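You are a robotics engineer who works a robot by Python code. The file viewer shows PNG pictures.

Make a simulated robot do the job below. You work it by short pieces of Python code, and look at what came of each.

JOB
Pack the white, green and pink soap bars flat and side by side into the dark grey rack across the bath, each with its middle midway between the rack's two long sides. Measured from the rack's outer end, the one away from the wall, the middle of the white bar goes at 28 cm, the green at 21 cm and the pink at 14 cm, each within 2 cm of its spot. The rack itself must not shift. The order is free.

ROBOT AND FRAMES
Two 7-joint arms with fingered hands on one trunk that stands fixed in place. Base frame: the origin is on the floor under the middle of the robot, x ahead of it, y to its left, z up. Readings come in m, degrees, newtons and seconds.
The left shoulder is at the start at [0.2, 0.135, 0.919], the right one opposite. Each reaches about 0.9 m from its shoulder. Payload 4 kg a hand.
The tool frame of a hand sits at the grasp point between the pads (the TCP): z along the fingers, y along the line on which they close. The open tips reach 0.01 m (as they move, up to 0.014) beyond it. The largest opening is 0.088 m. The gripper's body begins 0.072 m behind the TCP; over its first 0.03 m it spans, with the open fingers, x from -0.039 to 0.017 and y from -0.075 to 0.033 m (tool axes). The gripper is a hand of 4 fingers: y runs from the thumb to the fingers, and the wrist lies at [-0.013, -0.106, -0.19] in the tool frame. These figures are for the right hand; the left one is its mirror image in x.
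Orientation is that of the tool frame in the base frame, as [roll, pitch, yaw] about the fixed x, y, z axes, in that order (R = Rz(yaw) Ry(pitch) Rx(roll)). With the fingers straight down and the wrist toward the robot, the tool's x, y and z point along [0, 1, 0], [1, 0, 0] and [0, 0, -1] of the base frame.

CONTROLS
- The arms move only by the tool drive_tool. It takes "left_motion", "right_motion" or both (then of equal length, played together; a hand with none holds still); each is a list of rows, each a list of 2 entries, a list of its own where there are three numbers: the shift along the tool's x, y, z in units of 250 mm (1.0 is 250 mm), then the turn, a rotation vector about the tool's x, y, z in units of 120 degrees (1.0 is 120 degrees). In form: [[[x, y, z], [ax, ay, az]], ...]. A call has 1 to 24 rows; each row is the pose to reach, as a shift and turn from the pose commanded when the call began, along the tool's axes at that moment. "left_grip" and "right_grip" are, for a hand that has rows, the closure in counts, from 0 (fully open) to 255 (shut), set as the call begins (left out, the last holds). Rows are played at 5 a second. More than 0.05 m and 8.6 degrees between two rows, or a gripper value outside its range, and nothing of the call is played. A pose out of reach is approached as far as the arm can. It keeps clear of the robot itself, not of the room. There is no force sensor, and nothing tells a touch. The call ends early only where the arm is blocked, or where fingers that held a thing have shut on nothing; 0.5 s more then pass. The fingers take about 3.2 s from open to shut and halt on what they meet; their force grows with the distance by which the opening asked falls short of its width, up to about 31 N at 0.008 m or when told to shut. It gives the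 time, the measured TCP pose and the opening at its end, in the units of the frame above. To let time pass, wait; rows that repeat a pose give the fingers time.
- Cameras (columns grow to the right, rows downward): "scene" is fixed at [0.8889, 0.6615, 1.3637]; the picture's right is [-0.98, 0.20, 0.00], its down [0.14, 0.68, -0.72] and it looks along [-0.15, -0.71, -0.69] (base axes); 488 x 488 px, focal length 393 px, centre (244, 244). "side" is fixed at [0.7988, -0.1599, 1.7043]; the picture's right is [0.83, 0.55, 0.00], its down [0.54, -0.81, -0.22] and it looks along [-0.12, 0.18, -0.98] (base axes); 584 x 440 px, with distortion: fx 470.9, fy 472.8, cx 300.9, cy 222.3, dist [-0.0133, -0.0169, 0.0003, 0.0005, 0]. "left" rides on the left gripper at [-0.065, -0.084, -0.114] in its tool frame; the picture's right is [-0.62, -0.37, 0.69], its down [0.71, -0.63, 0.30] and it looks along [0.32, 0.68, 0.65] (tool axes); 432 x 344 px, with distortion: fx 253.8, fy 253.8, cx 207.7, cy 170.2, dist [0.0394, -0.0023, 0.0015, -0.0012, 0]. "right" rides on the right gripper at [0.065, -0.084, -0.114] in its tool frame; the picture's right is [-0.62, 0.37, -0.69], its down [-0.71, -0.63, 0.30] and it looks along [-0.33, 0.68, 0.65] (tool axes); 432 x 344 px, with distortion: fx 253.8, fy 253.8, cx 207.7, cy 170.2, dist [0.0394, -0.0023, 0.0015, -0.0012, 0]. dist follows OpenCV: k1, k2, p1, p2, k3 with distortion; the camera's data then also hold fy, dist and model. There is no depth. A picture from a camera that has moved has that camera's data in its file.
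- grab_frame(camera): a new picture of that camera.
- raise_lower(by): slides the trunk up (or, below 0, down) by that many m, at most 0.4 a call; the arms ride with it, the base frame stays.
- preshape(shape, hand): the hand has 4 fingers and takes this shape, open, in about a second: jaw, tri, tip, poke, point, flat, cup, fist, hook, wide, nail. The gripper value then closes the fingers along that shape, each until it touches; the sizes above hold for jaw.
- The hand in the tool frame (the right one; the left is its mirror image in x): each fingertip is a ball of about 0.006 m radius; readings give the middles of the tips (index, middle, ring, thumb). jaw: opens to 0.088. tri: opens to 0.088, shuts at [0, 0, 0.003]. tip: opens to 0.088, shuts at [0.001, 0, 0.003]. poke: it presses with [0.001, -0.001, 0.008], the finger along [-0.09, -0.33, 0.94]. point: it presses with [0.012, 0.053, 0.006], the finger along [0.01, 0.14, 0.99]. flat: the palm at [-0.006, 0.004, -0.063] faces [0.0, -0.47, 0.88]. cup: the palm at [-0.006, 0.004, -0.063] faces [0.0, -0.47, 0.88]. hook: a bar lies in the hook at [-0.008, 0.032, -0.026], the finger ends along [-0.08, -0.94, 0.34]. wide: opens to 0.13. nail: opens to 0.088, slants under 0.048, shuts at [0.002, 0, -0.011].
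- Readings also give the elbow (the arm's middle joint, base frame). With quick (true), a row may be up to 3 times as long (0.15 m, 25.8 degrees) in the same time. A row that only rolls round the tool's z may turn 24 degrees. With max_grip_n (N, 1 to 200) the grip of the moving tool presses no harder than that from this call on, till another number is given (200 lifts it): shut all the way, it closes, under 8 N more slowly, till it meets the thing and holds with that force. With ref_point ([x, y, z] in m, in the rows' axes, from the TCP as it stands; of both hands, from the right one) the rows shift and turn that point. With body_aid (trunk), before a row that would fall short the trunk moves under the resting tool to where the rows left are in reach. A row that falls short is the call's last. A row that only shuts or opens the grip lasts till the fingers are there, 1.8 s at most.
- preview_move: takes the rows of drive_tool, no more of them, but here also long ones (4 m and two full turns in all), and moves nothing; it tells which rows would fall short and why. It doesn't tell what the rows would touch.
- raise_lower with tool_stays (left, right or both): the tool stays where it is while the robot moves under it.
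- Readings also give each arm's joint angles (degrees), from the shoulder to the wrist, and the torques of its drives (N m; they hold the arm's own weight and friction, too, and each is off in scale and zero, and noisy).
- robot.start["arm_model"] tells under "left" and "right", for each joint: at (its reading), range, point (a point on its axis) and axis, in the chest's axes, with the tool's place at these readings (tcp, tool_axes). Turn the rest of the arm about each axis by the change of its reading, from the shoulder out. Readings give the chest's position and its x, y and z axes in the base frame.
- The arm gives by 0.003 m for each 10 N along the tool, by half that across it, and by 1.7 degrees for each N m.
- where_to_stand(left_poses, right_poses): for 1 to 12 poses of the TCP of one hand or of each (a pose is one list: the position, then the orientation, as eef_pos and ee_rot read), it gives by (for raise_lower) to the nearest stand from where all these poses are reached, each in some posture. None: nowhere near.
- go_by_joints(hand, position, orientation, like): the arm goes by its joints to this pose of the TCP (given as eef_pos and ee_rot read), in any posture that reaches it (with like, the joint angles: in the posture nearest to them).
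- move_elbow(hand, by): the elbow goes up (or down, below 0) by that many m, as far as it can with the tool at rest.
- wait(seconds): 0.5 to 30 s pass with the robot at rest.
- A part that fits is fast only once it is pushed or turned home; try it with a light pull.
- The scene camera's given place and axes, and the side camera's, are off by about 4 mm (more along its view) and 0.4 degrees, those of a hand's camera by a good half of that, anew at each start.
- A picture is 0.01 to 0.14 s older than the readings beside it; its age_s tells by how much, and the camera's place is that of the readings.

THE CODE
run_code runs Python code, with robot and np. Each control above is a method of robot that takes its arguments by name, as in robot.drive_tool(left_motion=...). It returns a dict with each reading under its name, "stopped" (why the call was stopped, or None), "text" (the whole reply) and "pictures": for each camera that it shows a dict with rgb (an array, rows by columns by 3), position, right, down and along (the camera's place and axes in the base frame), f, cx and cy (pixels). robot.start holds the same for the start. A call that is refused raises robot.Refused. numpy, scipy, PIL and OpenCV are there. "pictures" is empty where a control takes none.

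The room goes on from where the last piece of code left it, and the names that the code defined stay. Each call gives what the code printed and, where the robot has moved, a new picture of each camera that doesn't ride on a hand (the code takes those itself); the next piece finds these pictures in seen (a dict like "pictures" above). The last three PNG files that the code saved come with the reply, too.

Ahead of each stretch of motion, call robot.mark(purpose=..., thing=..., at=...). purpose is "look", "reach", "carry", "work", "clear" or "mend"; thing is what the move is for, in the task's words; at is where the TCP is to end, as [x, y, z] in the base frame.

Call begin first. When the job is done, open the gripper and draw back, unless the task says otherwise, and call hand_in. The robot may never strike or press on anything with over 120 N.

Request:
begin()

```text
The code runs in /workdir/runs/start0.
t: 0.0
left_eef_pos: [0.6156, 0.1438, 0.7917]
left_ee_rot: [-179.9, 0.0, 90.0]
left_opening: 0.0876
left_shape: jaw
left_fingertips: [[-0.0048, 0.0494, 0.0012], [0.0087, 0.0498, 0.0028], [0.0229, 0.0504, -0.0005], [-0.0005, -0.0502, 0.0006]]
left_joint angles: [27.7, 17.9, 26.2, 137.8, 22.9, -12.0, -29.2]
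left_joint torques: [-0.4, -7.96, 0.59, -3.89, -0.02, -0.33, 0.07]
left_elbow: [0.3323, 0.1905, 1.252]
right_eef_pos: [0.467, -0.3222, 0.8164]
right_ee_rot: [-179.8, 0.0, 90.0]
right_opening: 0.0876
right_shape: jaw
right_fingertips: [[0.0045, 0.0493, 0.0021], [-0.0087, 0.0502, 0.0023], [-0.0229, 0.0499, -0.0003], [-0.0003, -0.05, 0.0014]]
right_joint angles: [25.7, 6.9, -26.8, 146.2, 86.6, 31.3, -130.4]
right_joint torques: [0.14, -5.89, -0.29, -3.46, 0.22, 0.27, 0.04]
right_elbow: [0.2625, -0.1837, 1.2712]
trunk travel left (down, up): [-0.374, 0.396]
chest position: [0.2018, -0.0008, 0.9175]
chest axes: [[1.0, 0.0, -0.0012], [0.0, 1.0, 0.0001], [0.0012, -0.0001, 1.0]]
at 0 s; pictures: scene, side
```

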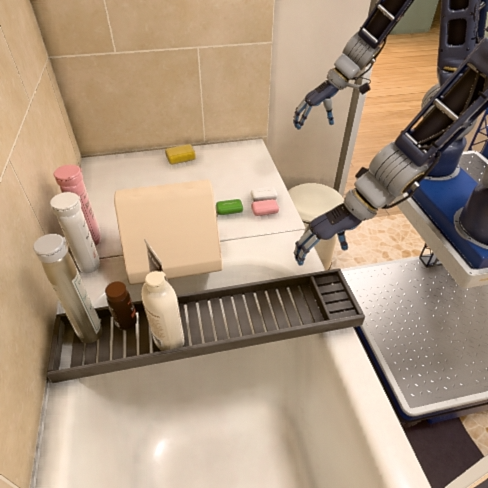

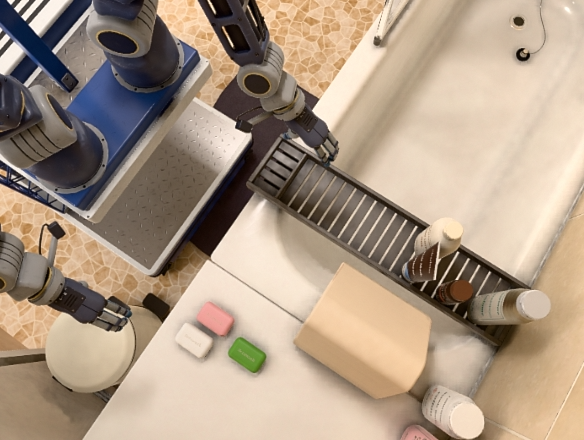

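```python
import cv2, numpy as np
from PIL import Image
print(robot.start.keys())
P=robot.start['pictures']
for k,v in P.items():
    print(k,{a:b for a,b in v.items() if a!='rgb'})
def save(name,im,box=None,s=4):
    if box: im=im[box[1]:box[3],box[0]:box[2]]
    im=cv2.resize(im,None,fx=s,fy=s,interpolation=cv2.INTER_CUBIC)
    Image.fromarray(im).save(name)
save('a.png',P['scene']['rgb'],None,2.5)
save('b.png',P['side']['rgb'],None,2.5)
print(robot.start['arm_model'])
```

```text
dict_keys(['stopped', 'text', 't', 'left_eef_pos', 'left_ee_rot', 'left_opening', 'left_shape', 'left_fingertips', 'left_joint angles', 'left_joint torques', 'left_elbow', 'right_eef_pos', 'right_ee_rot', 'right_opening', 'right_shape', 'right_fingertips', 'right_joint angles', 'right_joint torques', 'right_elbow', 'trunk travel left (down, up)', 'chest position', 'chest axes', 'pictures', 'arm_model'])
scene {'position': array([0.8889, 0.6615, 1.3637]), 'right': array([-0.979 ,  0.2037,  0.    ]), 'down': array([ 0.141 ,  0.6776, -0.7218]), 'along': array([-0.1471, -0.7067, -0.6921]), 'f': 393.4, 'cx': 244.0, 'cy': 244.0, 'age_s': 0.022}
right {'position': array([ 0.3827, -0.2592,  0.9296]), 'right': array([ 0.3711, -0.6193,  0.6919]), 'down': array([-0.6298, -0.7154, -0.3025]), 'along': array([ 0.6824, -0.3235, -0.6555]), 'f': 253.8, 'cx': 207.7, 'cy': 170.2, 'fy': 253.8, 'dist': array([ 0.0394, -0.0023,  0.0015, -0.0012,  0.    ]), 'model': 'radial', 'age_s': 0.031}
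left {'position': array([0.5325, 0.0806, 0.9063]), 'right': array([-0.3678, -0.6201, -0.6929]), 'down': array([-0.6303,  0.7141, -0.3045]), 'along': array([ 0.6836,  0.3249, -0.6535]), 'f': 253.8, 'cx': 207.7, 'cy': 170.2, 'fy': 253.8, 'dist': array([ 0.0394, -0.0023,  0.0015, -0.0012,  0.    ]), 'model': 'radial', 'age_s': 0.035}
side {'position': array([ 0.7988, -0.1599,  1.7043]), 'right': array([0.8345, 0.551 , 0.    ]), 'down': array([ 0.5375, -0.814 , -0.2202]), 'along': array([-0.1213,  0.1837, -0.9755]), 'f': 470.9, 'cx': 300.9, 'cy': 222.3, 'fy': 472.8, 'dist': array([-0.0133, -0.0169,  0.0003,  0.0005,  0.    ]), 'model': 'radial', 'age_s': 0.023}
{'left': {'at': [27.68, 17.89, 26.18, 137.84, 22.92, -12.03, -29.24], 'range': [[-124.0, 124.0], [-84.0, 118.0], [-147.0, 147.0], [2.0, 147.0], [-164.0, 164.0], [-115.0, 115.0], [-172.0, 172.0]], 'point': [[-0.0009, 0.1351, -0.1495], [-0.0011, 0.1351, 0.0005], [0.0282, 0.1505, 0.1034], [0.1321, 0.1868, 0.3334], [0.2107, 0.1801, 0.2585], [0.3073, 0.1579, 0.0651], [0.3495, 0.1579, 0.0093]], 'axis': [[-0.0012, 0.0001, 1.0], [-0.4645, 0.8856, -0.0007], [-0.2709, -0.1428, -0.9519], [-0.0449, 0.9897, -0.1357], [-0.4446, 0.1018, 0.8899], [-0.3897, 0.8726, -0.2945], [-0.6029, 0.0, 0.7978]], 'slides': [False, False, False, False, False, False, False], 'tcp': [0.4135, 0.1453, -0.1245], 'tool_axes': [[-0.0001, 1.0, -0.0001], [1.0, 0.0001, 0.0014], [0.0014, -0.0001, -1.0]]}, 'right': {'at': [25.7, 6.94, -26.84, 146.25, 86.57, 31.31, -130.45], 'range': [[-124.0, 124.0], [-84.0, 118.0], [-147.0, 147.0], [2.0, 147.0], [-164.0, 164.0], [-115.0, 115.0], [-172.0, 172.0]], 'point': [[-0.0009, -0.1349, -0.1495], [-0.0011, -0.1349, 0.0005], [0.0105, -0.1406, 0.1079], [0.06, -0.183, 0.3544], [0.1058, -0.2489, 0.281], [0.1591, -0.335, 0.0887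], [0.2013, -0.3351, 0.0328]], 'axis': [[0.0012, -0.0001, -1.0], [0.4337, 0.9011, 0.0004], [0.1076, -0.0523, 0.9928], [0.7909, 0.6097, -0.0536], [0.2452, -0.396, -0.8849], [0.607, -0.649, 0.4586], [0.6023, -0.0007, -0.7982]], 'slides': [False, False, False, False, False, False, False], 'tcp': [0.2651, -0.3226, -0.101], 'tool_axes': [[0.0007, 1.0, -0.0004], [1.0, -0.0007, 0.0007], [0.0007, -0.0004, -1.0]]}}
at 0 s; pictures: a.png, b.png
```

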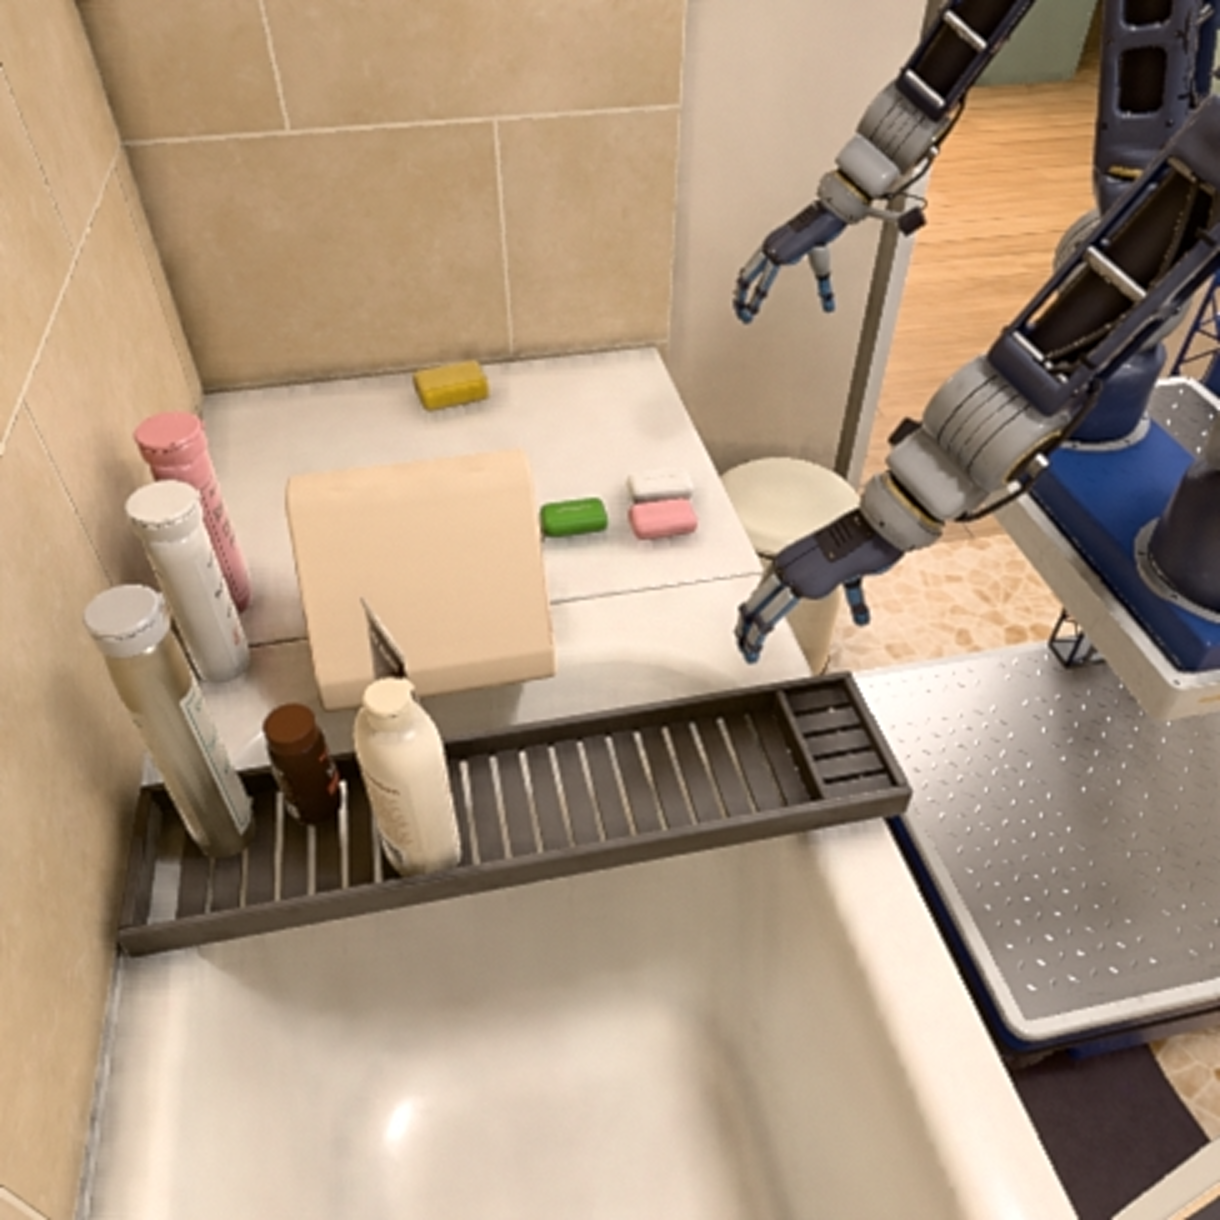

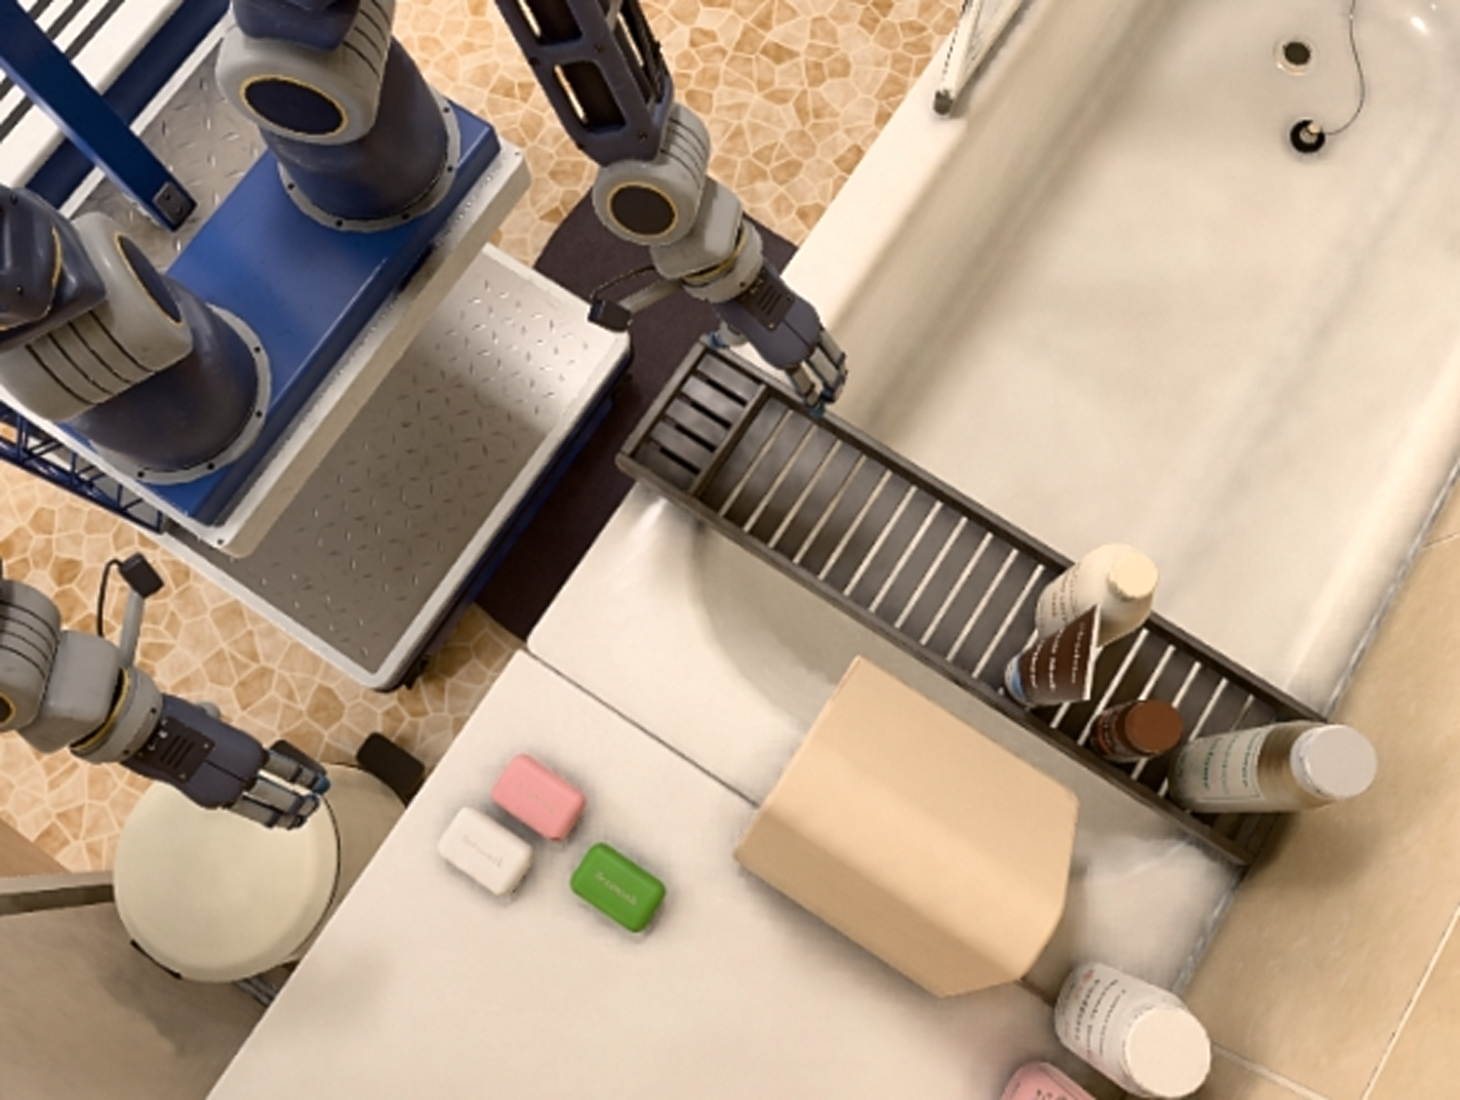

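```python
def grid(name,im,box,s=8,step=10):
    x0,y0,x1,y1=box
    c=cv2.resize(im[y0:y1,x0:x1],None,fx=s,fy=s,interpolation=cv2.INTER_CUBIC).copy()
    for x in range((x0//step+1)*step,x1,step):
        X=int((x-x0+.5)*s); cv2.line(c,(X,0),(X,10),(255,0,0),1); cv2.putText(c,str(x),(X-12,22),0,.4,(255,0,0),1)
        for y in range((y0//step+1)*step,y1,step):
            Y=int((y-y0+.5)*s); cv2.circle(c,(X,Y),1,(0,0,255),-1)
    for y in range((y0//step+1)*step,y1,step):
        Y=int((y-y0+.5)*s); cv2.line(c,(0,Y),(10,Y),(255,0,0),1); cv2.putText(c,str(y),(12,Y+4),0,.4,(255,0,0),1)
    Image.fromarray(c).save(name)
grid('a.png',P['scene']['rgb'],(200,170,320,250),10)
grid('b.png',P['side']['rgb'],(160,285,280,385),10)
save('c.png',np.hstack([P['left']['rgb'],P['right']['rgb']]),None,2)
```

```text
at 0 s; pictures: a.png, b.png, c.png
```

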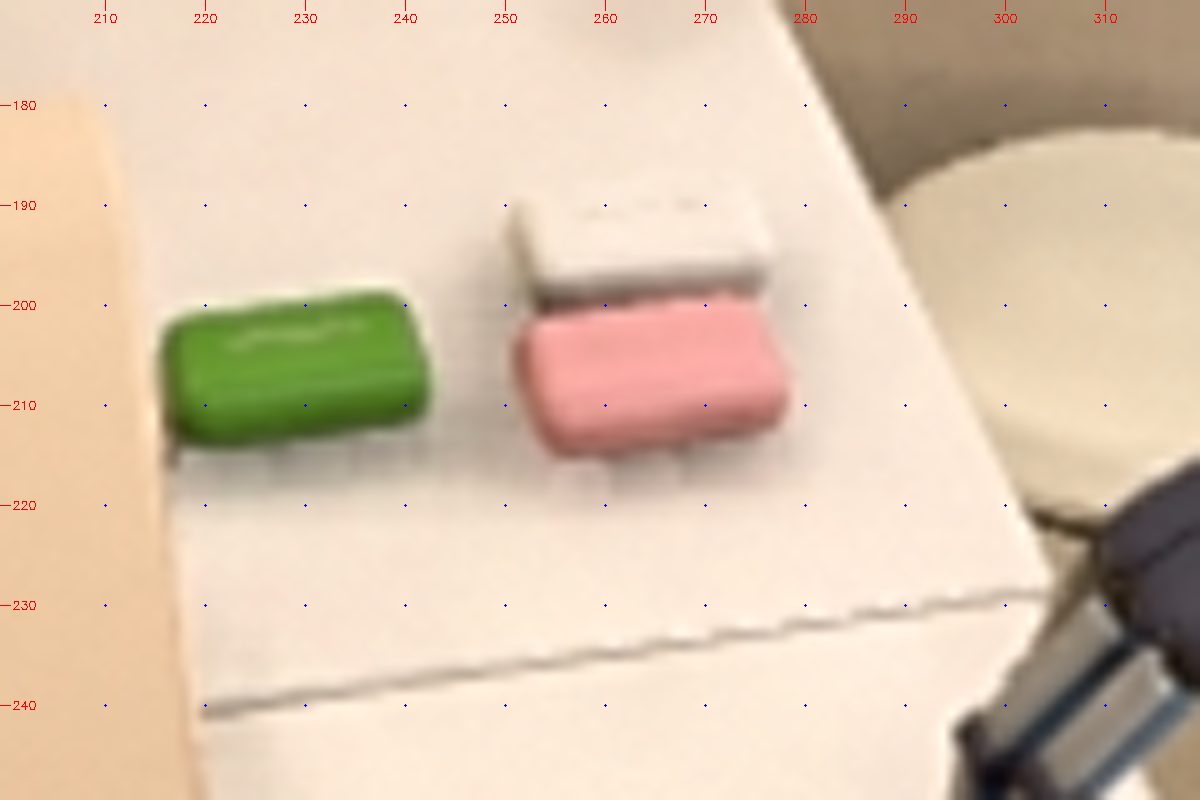

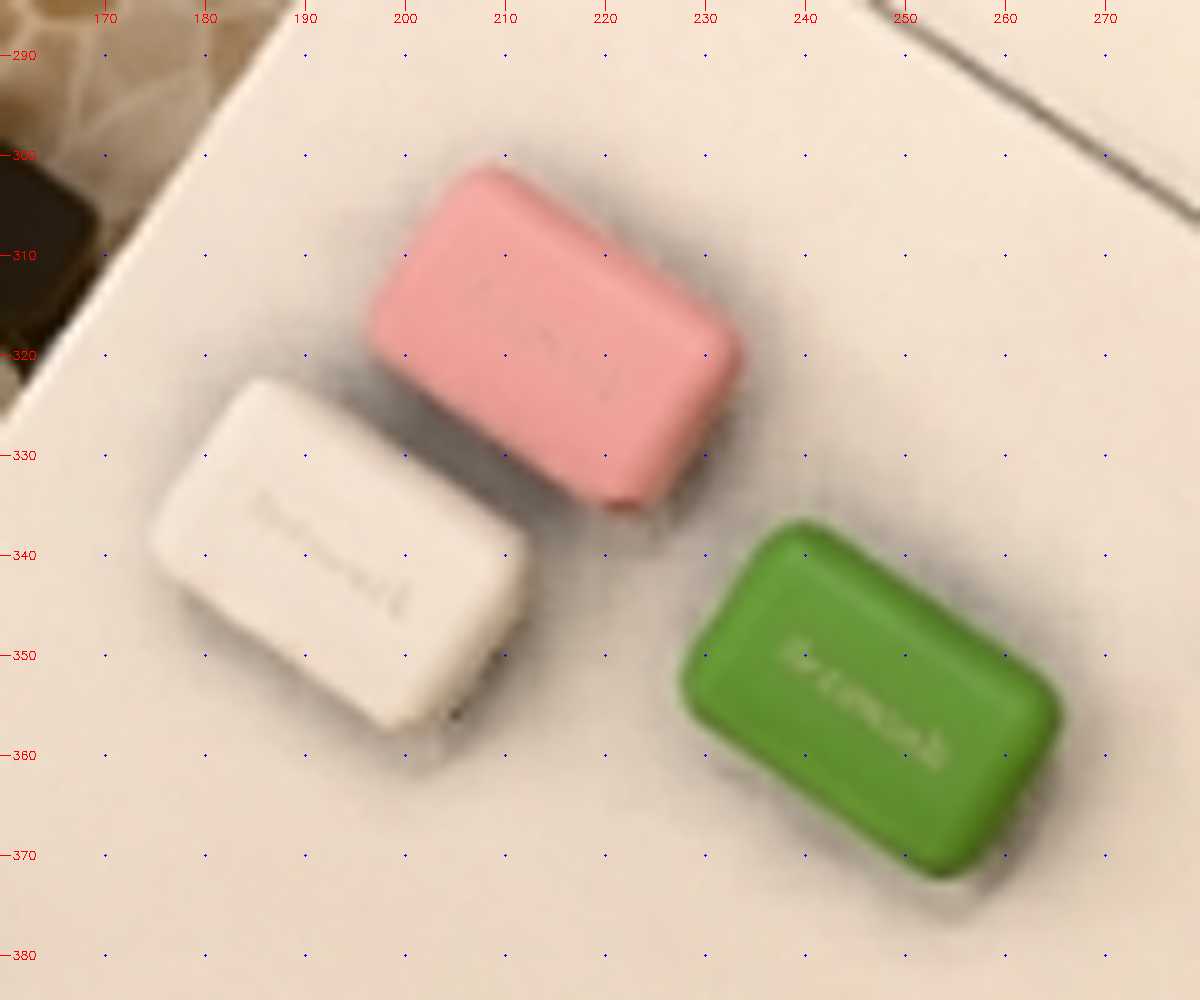

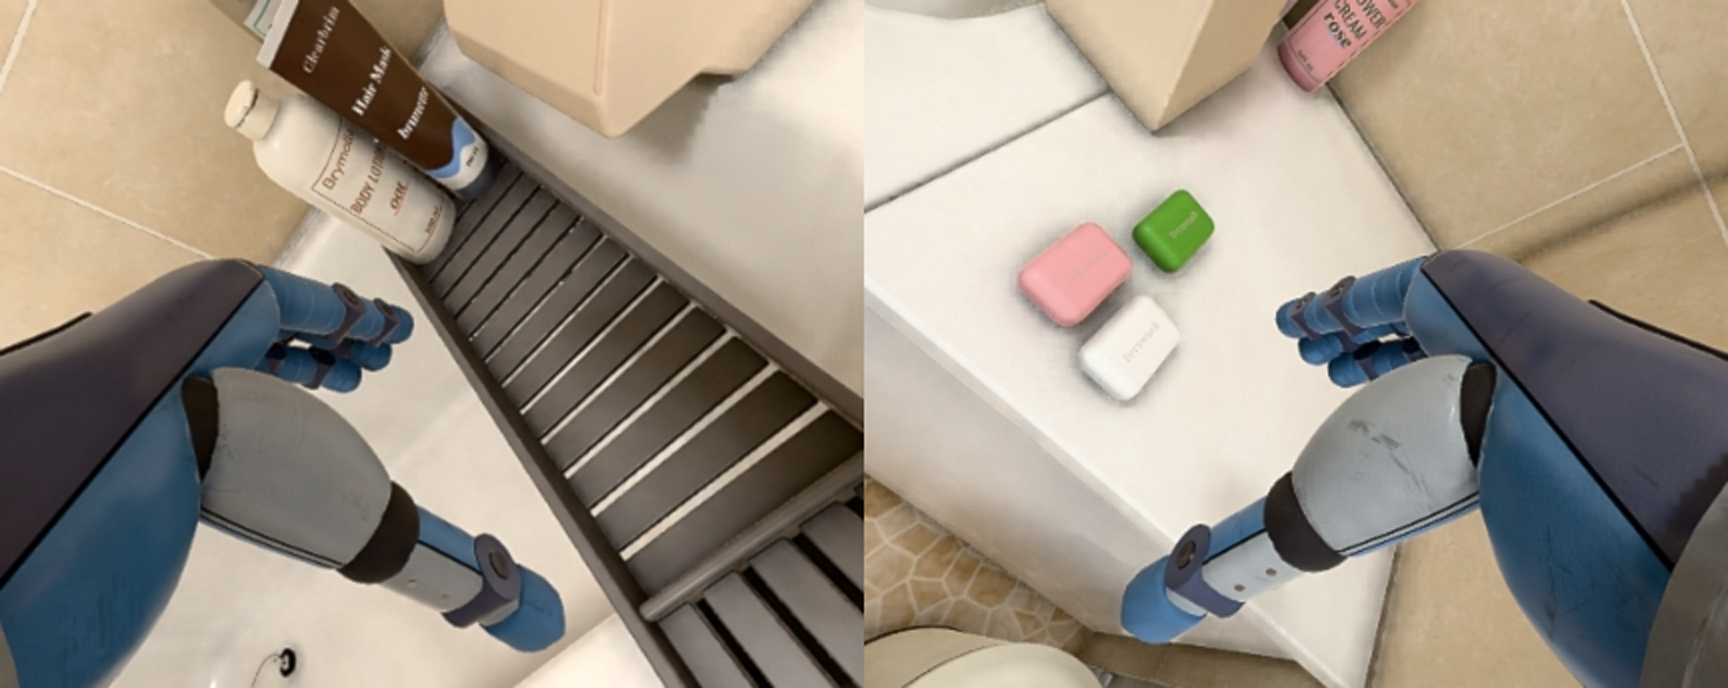

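```python
grid('a.png',P['scene']['rgb'],(260,250,380,350),10)
grid('b.png',P['side']['rgb'],(235,125,355,235),10)
grid('c.png',P['right']['rgb'],(65,85,185,210),9)
```

```text
at 0 s; pictures: a.png, b.png, c.png
```

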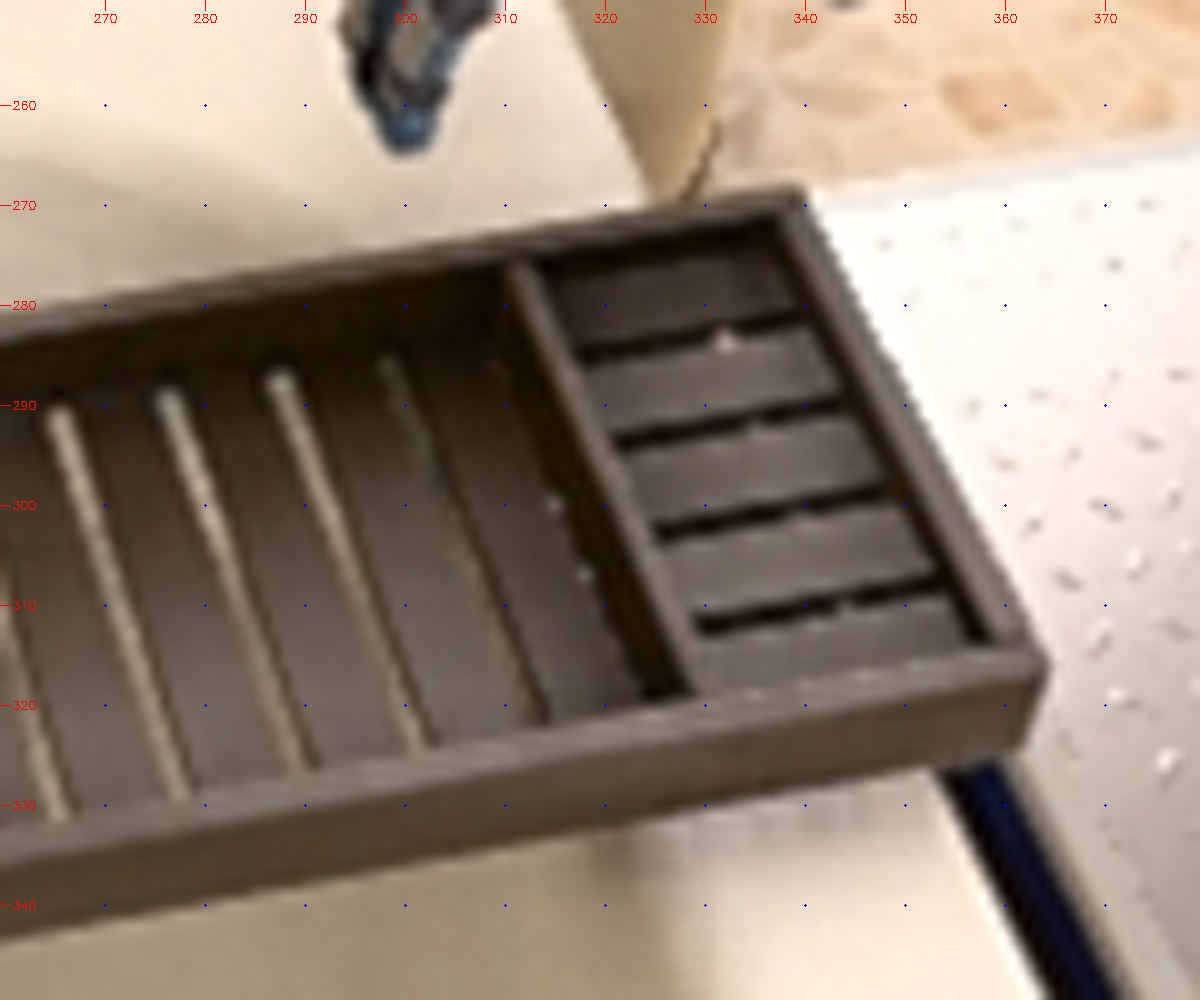

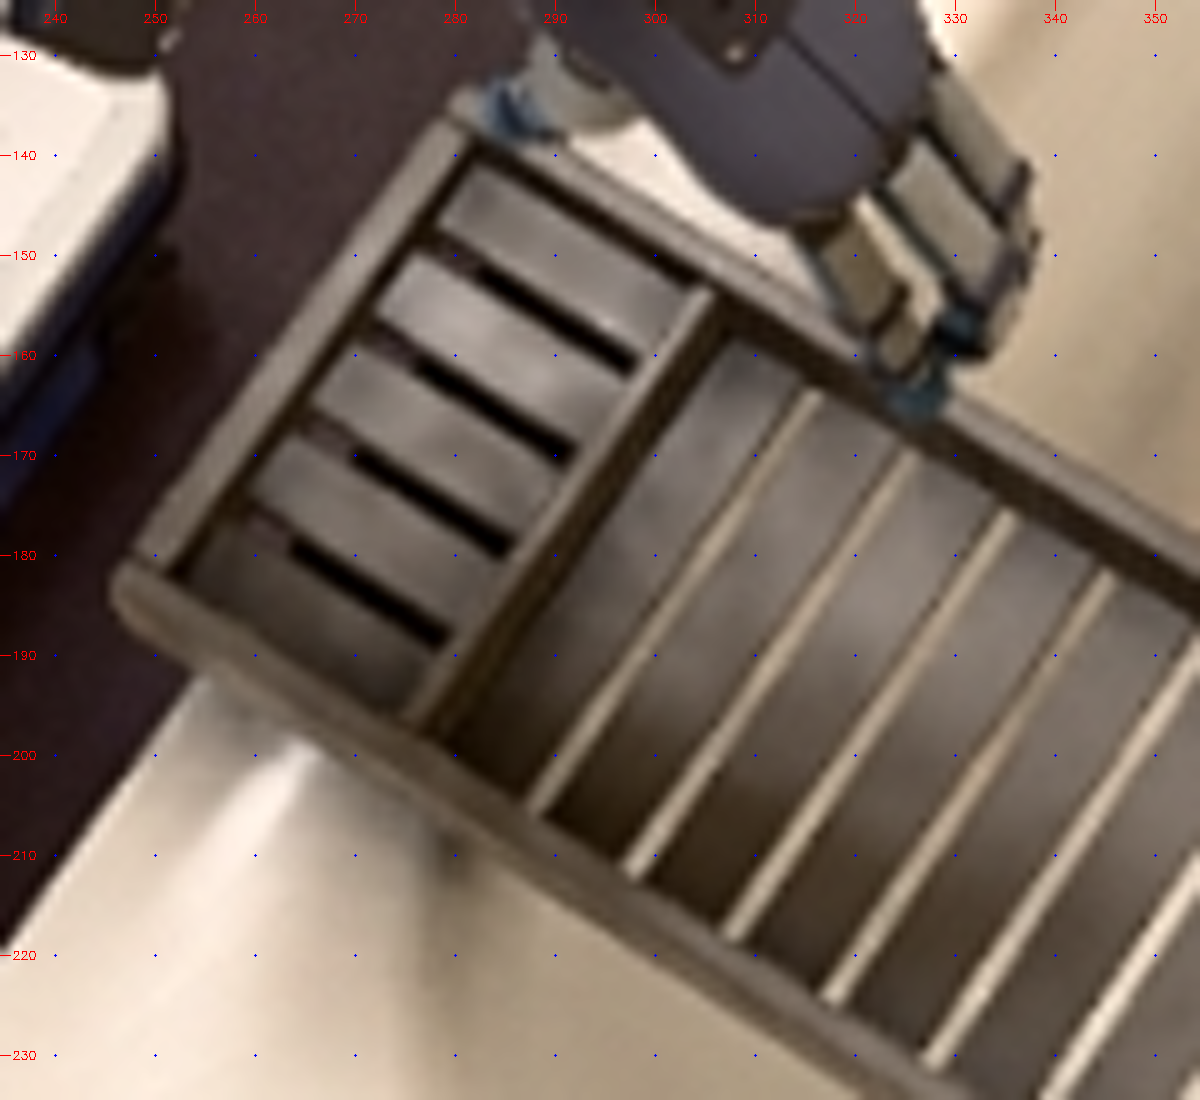

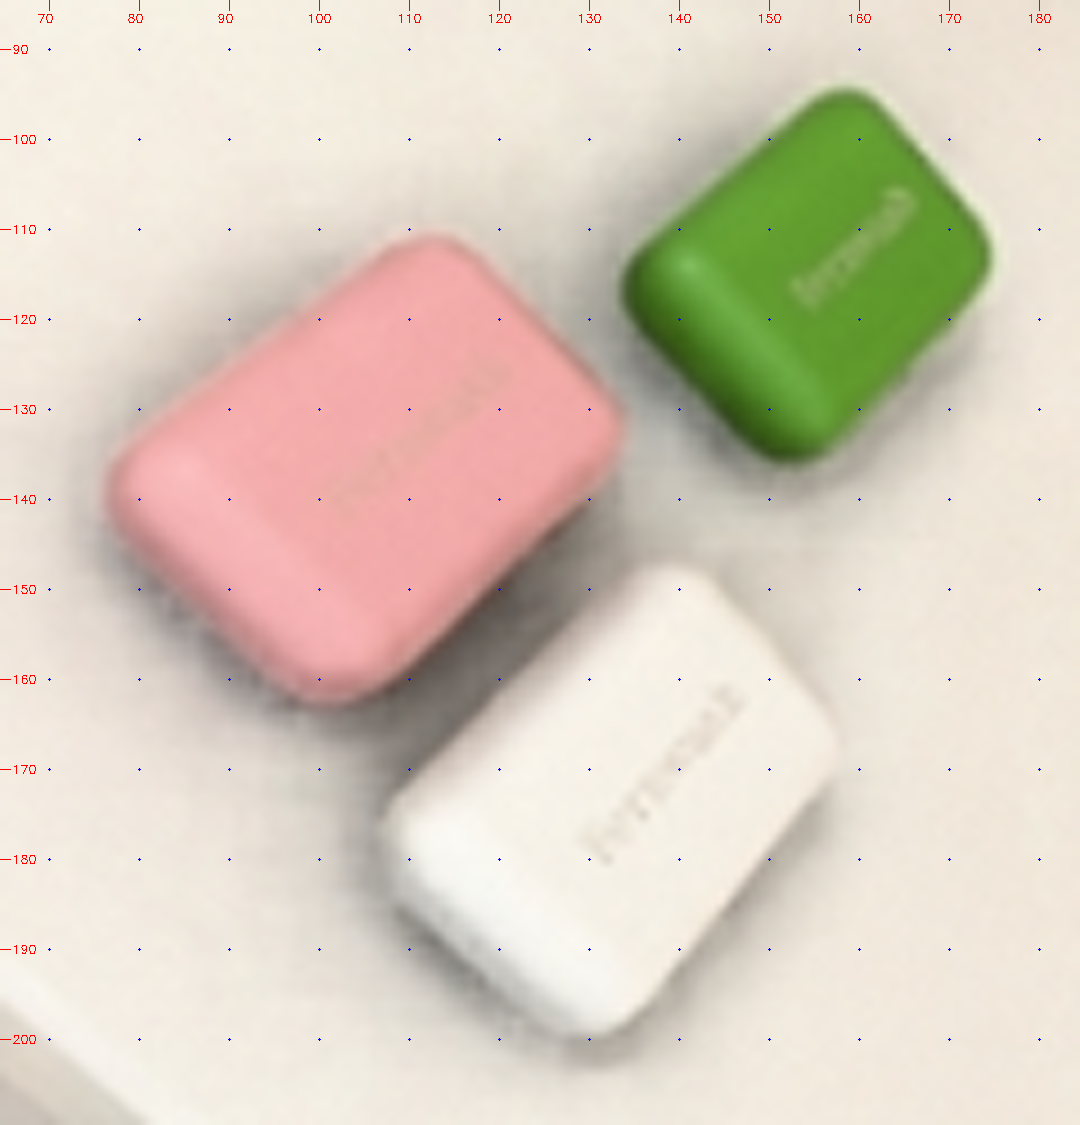

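```python
grid('a.png',P['scene']['rgb'],(35,280,215,400),7)
grid('b.png',P['side']['rgb'],(380,200,560,360),7)
grid('c.png',P['left']['rgb'],(180,40,432,344),4,20)
```

```text
at 0 s; pictures: a.png, b.png, c.png
```

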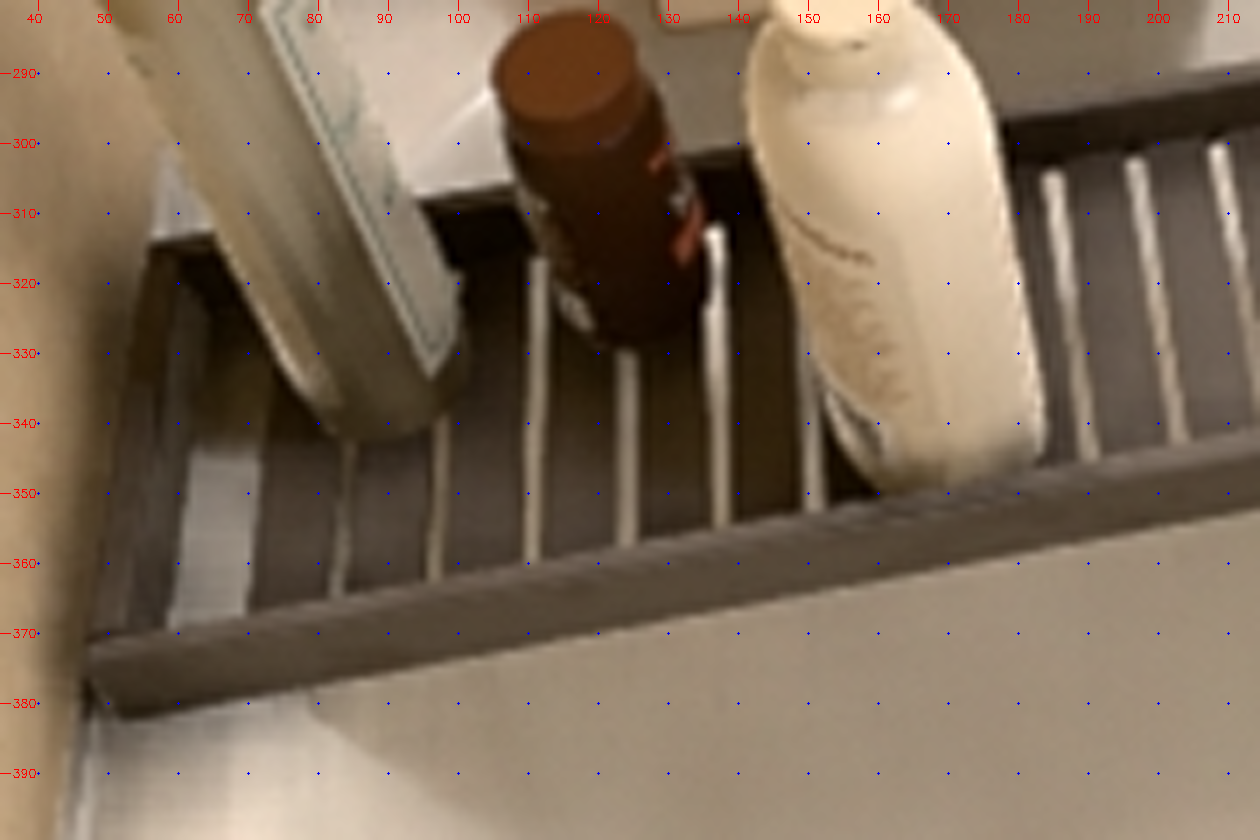

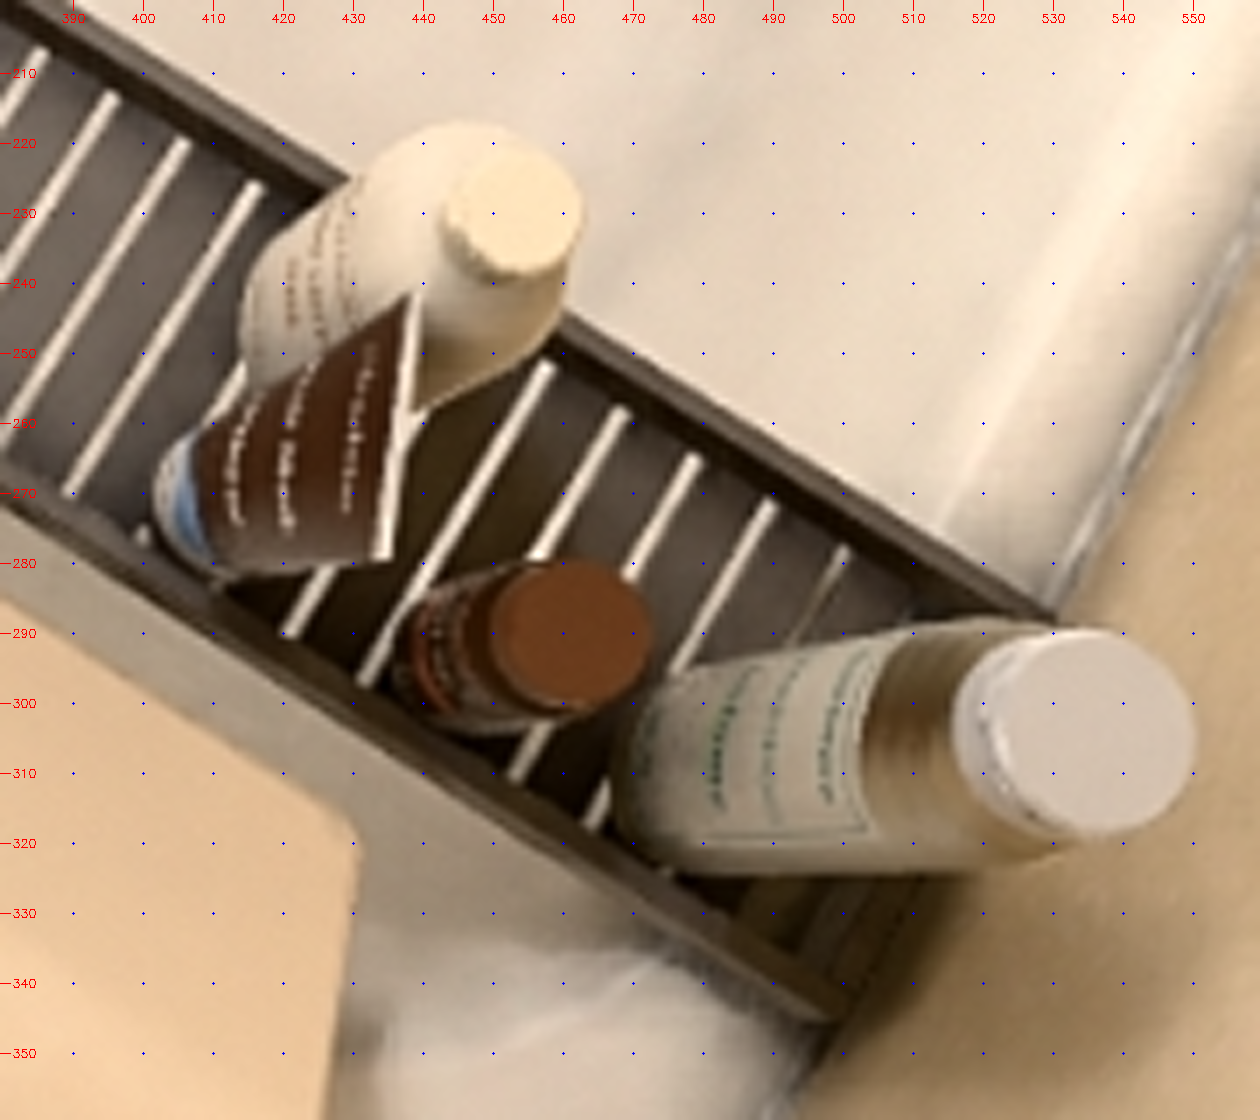

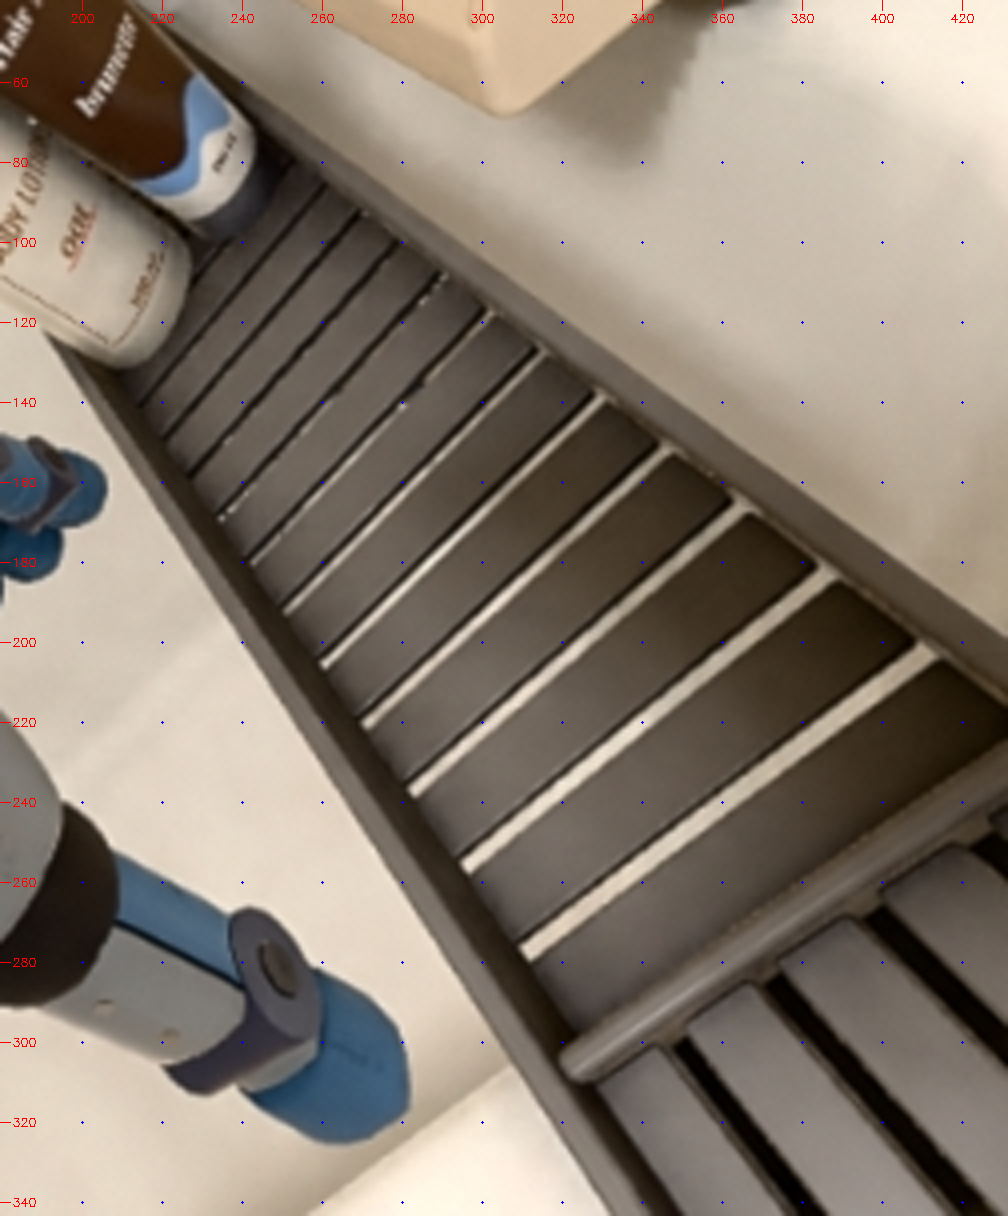

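```python
from scipy.spatial.transform import Rotation as Rot
from scipy.optimize import least_squares
np.set_printoptions(precision=4,suppress=True,linewidth=150)
def KK(c): return np.array([[c['f'],0,c['cx']-.5],[0,c.get('fy',c['f']),c['cy']-.5],[0,0,1.]])
def RR(c): return np.array([c['right'],c['down'],c['along']])
def ray(c,uv):
    p=cv2.undistortPoints(np.array([[uv]],float),KK(c),np.array(c.get('dist',np.zeros(5)),float))[0,0]
    d=RR(c).T@np.array([p[0],p[1],1]); return np.array(c['position']),d/np.linalg.norm(d)
def proj(c,X):
    X=np.atleast_2d(X); q=(X-c['position'])@RR(c).T
    return cv2.projectPoints(q.astype(float),np.zeros(3),np.zeros(3),KK(c),np.array(c.get('dist',np.zeros(5)),float))[0][:,0]
def tri(*obs):
    A=np.zeros((3,3));b=np.zeros(3)
    for c,uv in obs:
        o,d=ray(c,uv);M=np.eye(3)-np.outer(d,d);A+=M;b+=M@o
    X=np.linalg.solve(A,b)
    return X,[np.round(proj(c,X)[0]-uv,1) for c,uv in obs]
def onz(c,uv,z):
    o,d=ray(c,uv);return o+d*(z-o[2])/d[2]
sc,sd,L,Rr=P['scene'],P['side'],P['left'],P['right']
print('green top',tri((sc,(229.3,202.8)),(sd,(246,355)),(Rr,(159.5,112))))
print('pink top',tri((sd,(213.8,318.5)),(Rr,(111.2,133.5))))
print('white top',tri((sc,(263.5,190.3)),(sd,(192.5,340)),(Rr,(138.3,170.5))))
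print('rack corner -y',tri((sc,(339.5,268)),(sd,(245.2,182.3))))
print('rack corner +y',tri((sc,(364.3,315.5)),(sd,(280.7,132.7))))
print('divider +y',tri((sc,(328.3,318.5)),(sd,(305.2,153.3)),(L,(322,305))))
print('divider -y',tri((sc,(311.2,275.8)),(sd,(275.2,196.3))))
print('seam',tri((sc,(304,228.7)),(sd,(210,260)),(Rr,(0,106))),tri((sc,(304,228.7)),(sd,(210,260))))
print('lotion cap',tri((sc,(155,278)),(sd,(453.5,229.5))))
print('brown cap',tri((sc,(115.2,289)),(sd,(461.5,290))))
print('white cap',tri((sc,(49.5,243.5)),(sd,(536,304))))
print('rack far -y',tri((sc,(55.5,314.5)),(sd,(498,346))))
```

```text
green top (array([ 0.7299, -0.2805,  0.6112]), [array([2.4, 2.5]), array([-1. ,  2.2]), array([ 3.7, -2.5])])
pink top (array([ 0.6207, -0.2532,  0.6009]), [array([-0.4,  0.8]), array([-1.2, -0.9])])
white top (array([ 0.6106, -0.3205,  0.6128]), [array([2.7, 2.2]), array([-1.1,  2.2]), array([ 4.6, -3.3])])
rack corner -y (array([0.5075, 0.0488, 0.6294]), [array([ 2.1, -0.4]), array([1.5, 1.7])])
rack corner +y (array([0.5081, 0.1993, 0.6311]), [array([ 2.4, -0.4]), array([1.4, 1.7])])
divider +y (array([0.5848, 0.1879, 0.6234]), [array([4. , 0.2]), array([0.6, 2.4]), array([-3.5, -3.9])])
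divider -y (array([0.5866, 0.0598, 0.6298]), [array([ 2.1, -0.4]), array([1.5, 1.6])])
seam (array([ 0.5381, -0.1514,  0.5954]), [array([-0.1, -0.7]), array([0.6, 2.9]), array([-9.4, -2.5])]) (array([ 0.5362, -0.1471,  0.5967]), [array([ 1. , -0.2]), array([0.9, 0.9])])
lotion cap (array([0.9472, 0.1581, 0.8143]), [array([ 2.1, -0.1]), array([1.7, 1.1])])
brown cap (array([1.0397, 0.0887, 0.7231]), [array([ 2.4, -0. ]), array([2.1, 1.2])])
white cap (array([1.1201, 0.0993, 0.8807]), [array([1.8, 0.1]), array([1.6, 0.8])])
rack far -y (array([1.1932, 0.0508, 0.6254]), [array([ 2.9, -0. ]), array([2.6, 1.4])])
at 0 s; pictures: none, as the robot has not moved
```

```python
S=robot.start
def pose(r,h): return np.array(r[h+'_eef_pos']),Rot.from_euler('xyz',r[h+'_ee_rot'],degrees=True).as_matrix()
def tips(r,h):
    p,R=pose(r,h); return p+np.array(r[h+'_fingertips'])@R.T
def crop_pts(c,X,box=None,s=10,pad=18,rad=None):
    uv=proj(c,X)
    if box is None:
        H,W=c['rgb'].shape[:2]
        box=(max(0,int(uv[:,0].min()-pad)),max(0,int(uv[:,1].min()-pad)),min(W,int(uv[:,0].max()+pad)),min(H,int(uv[:,1].max()+pad)))
    grid('/tmp/t.png',c['rgb'],box,s)
    im=np.array(Image.open('/tmp/t.png'))
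    for (u,v),x in zip(uv,np.atleast_2d(X)):
        q=(int((u-box[0]+.5)*s),int((v-box[1]+.5)*s))
        cv2.drawMarker(im,q,(0,255,0),0,8)
        if rad: cv2.circle(im,q,int(rad*c['f']/((x-c['position'])@c['along'])*s),(0,255,0),1)
    return im
def tile(ims,name,cols=2):
    H=max(i.shape[0] for i in ims);W=max(i.shape[1] for i in ims)
    rows=(len(ims)+cols-1)//cols
    o=np.zeros((H*rows,W*cols,3),np.uint8)
    for k,i in enumerate(ims): o[(k//cols)*H:(k//cols)*H+i.shape[0],(k%cols)*W:(k%cols)*W+i.shape[1]]=i
    Image.fromarray(o).save(name)
tile([crop_pts(c,tips(S,h),rad=.006,pad=14) for c in (sc,sd) for h in('left','right')],'a.png')
tile([crop_pts(P[h],tips(S,h),s=4,rad=.006,pad=30) for h in('left','right')],'b.png')
for c in (sc,sd):
    for h in('left','right'): print(proj(c,tips(S,h)))
```

```text
[[299.0255 257.3765]
 [300.797  262.681 ]
 [302.8733 266.6911]
 [346.0468 251.5102]]
[[301.1992 132.0375]
 [299.4897 129.9518]
 [298.1887 126.807 ]
 [333.4085 127.5294]]
[[326.3417 165.832 ]
 [330.0182 160.9697]
 [334.0977 155.0794]
 [287.0285 138.8165]]
[[127.0435 314.9522]
 [123.1082 321.2786]
 [117.7492 327.7272]
 [ 83.9068 287.3042]]
at 0 s; pictures: a.png, t.png, b.png
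```

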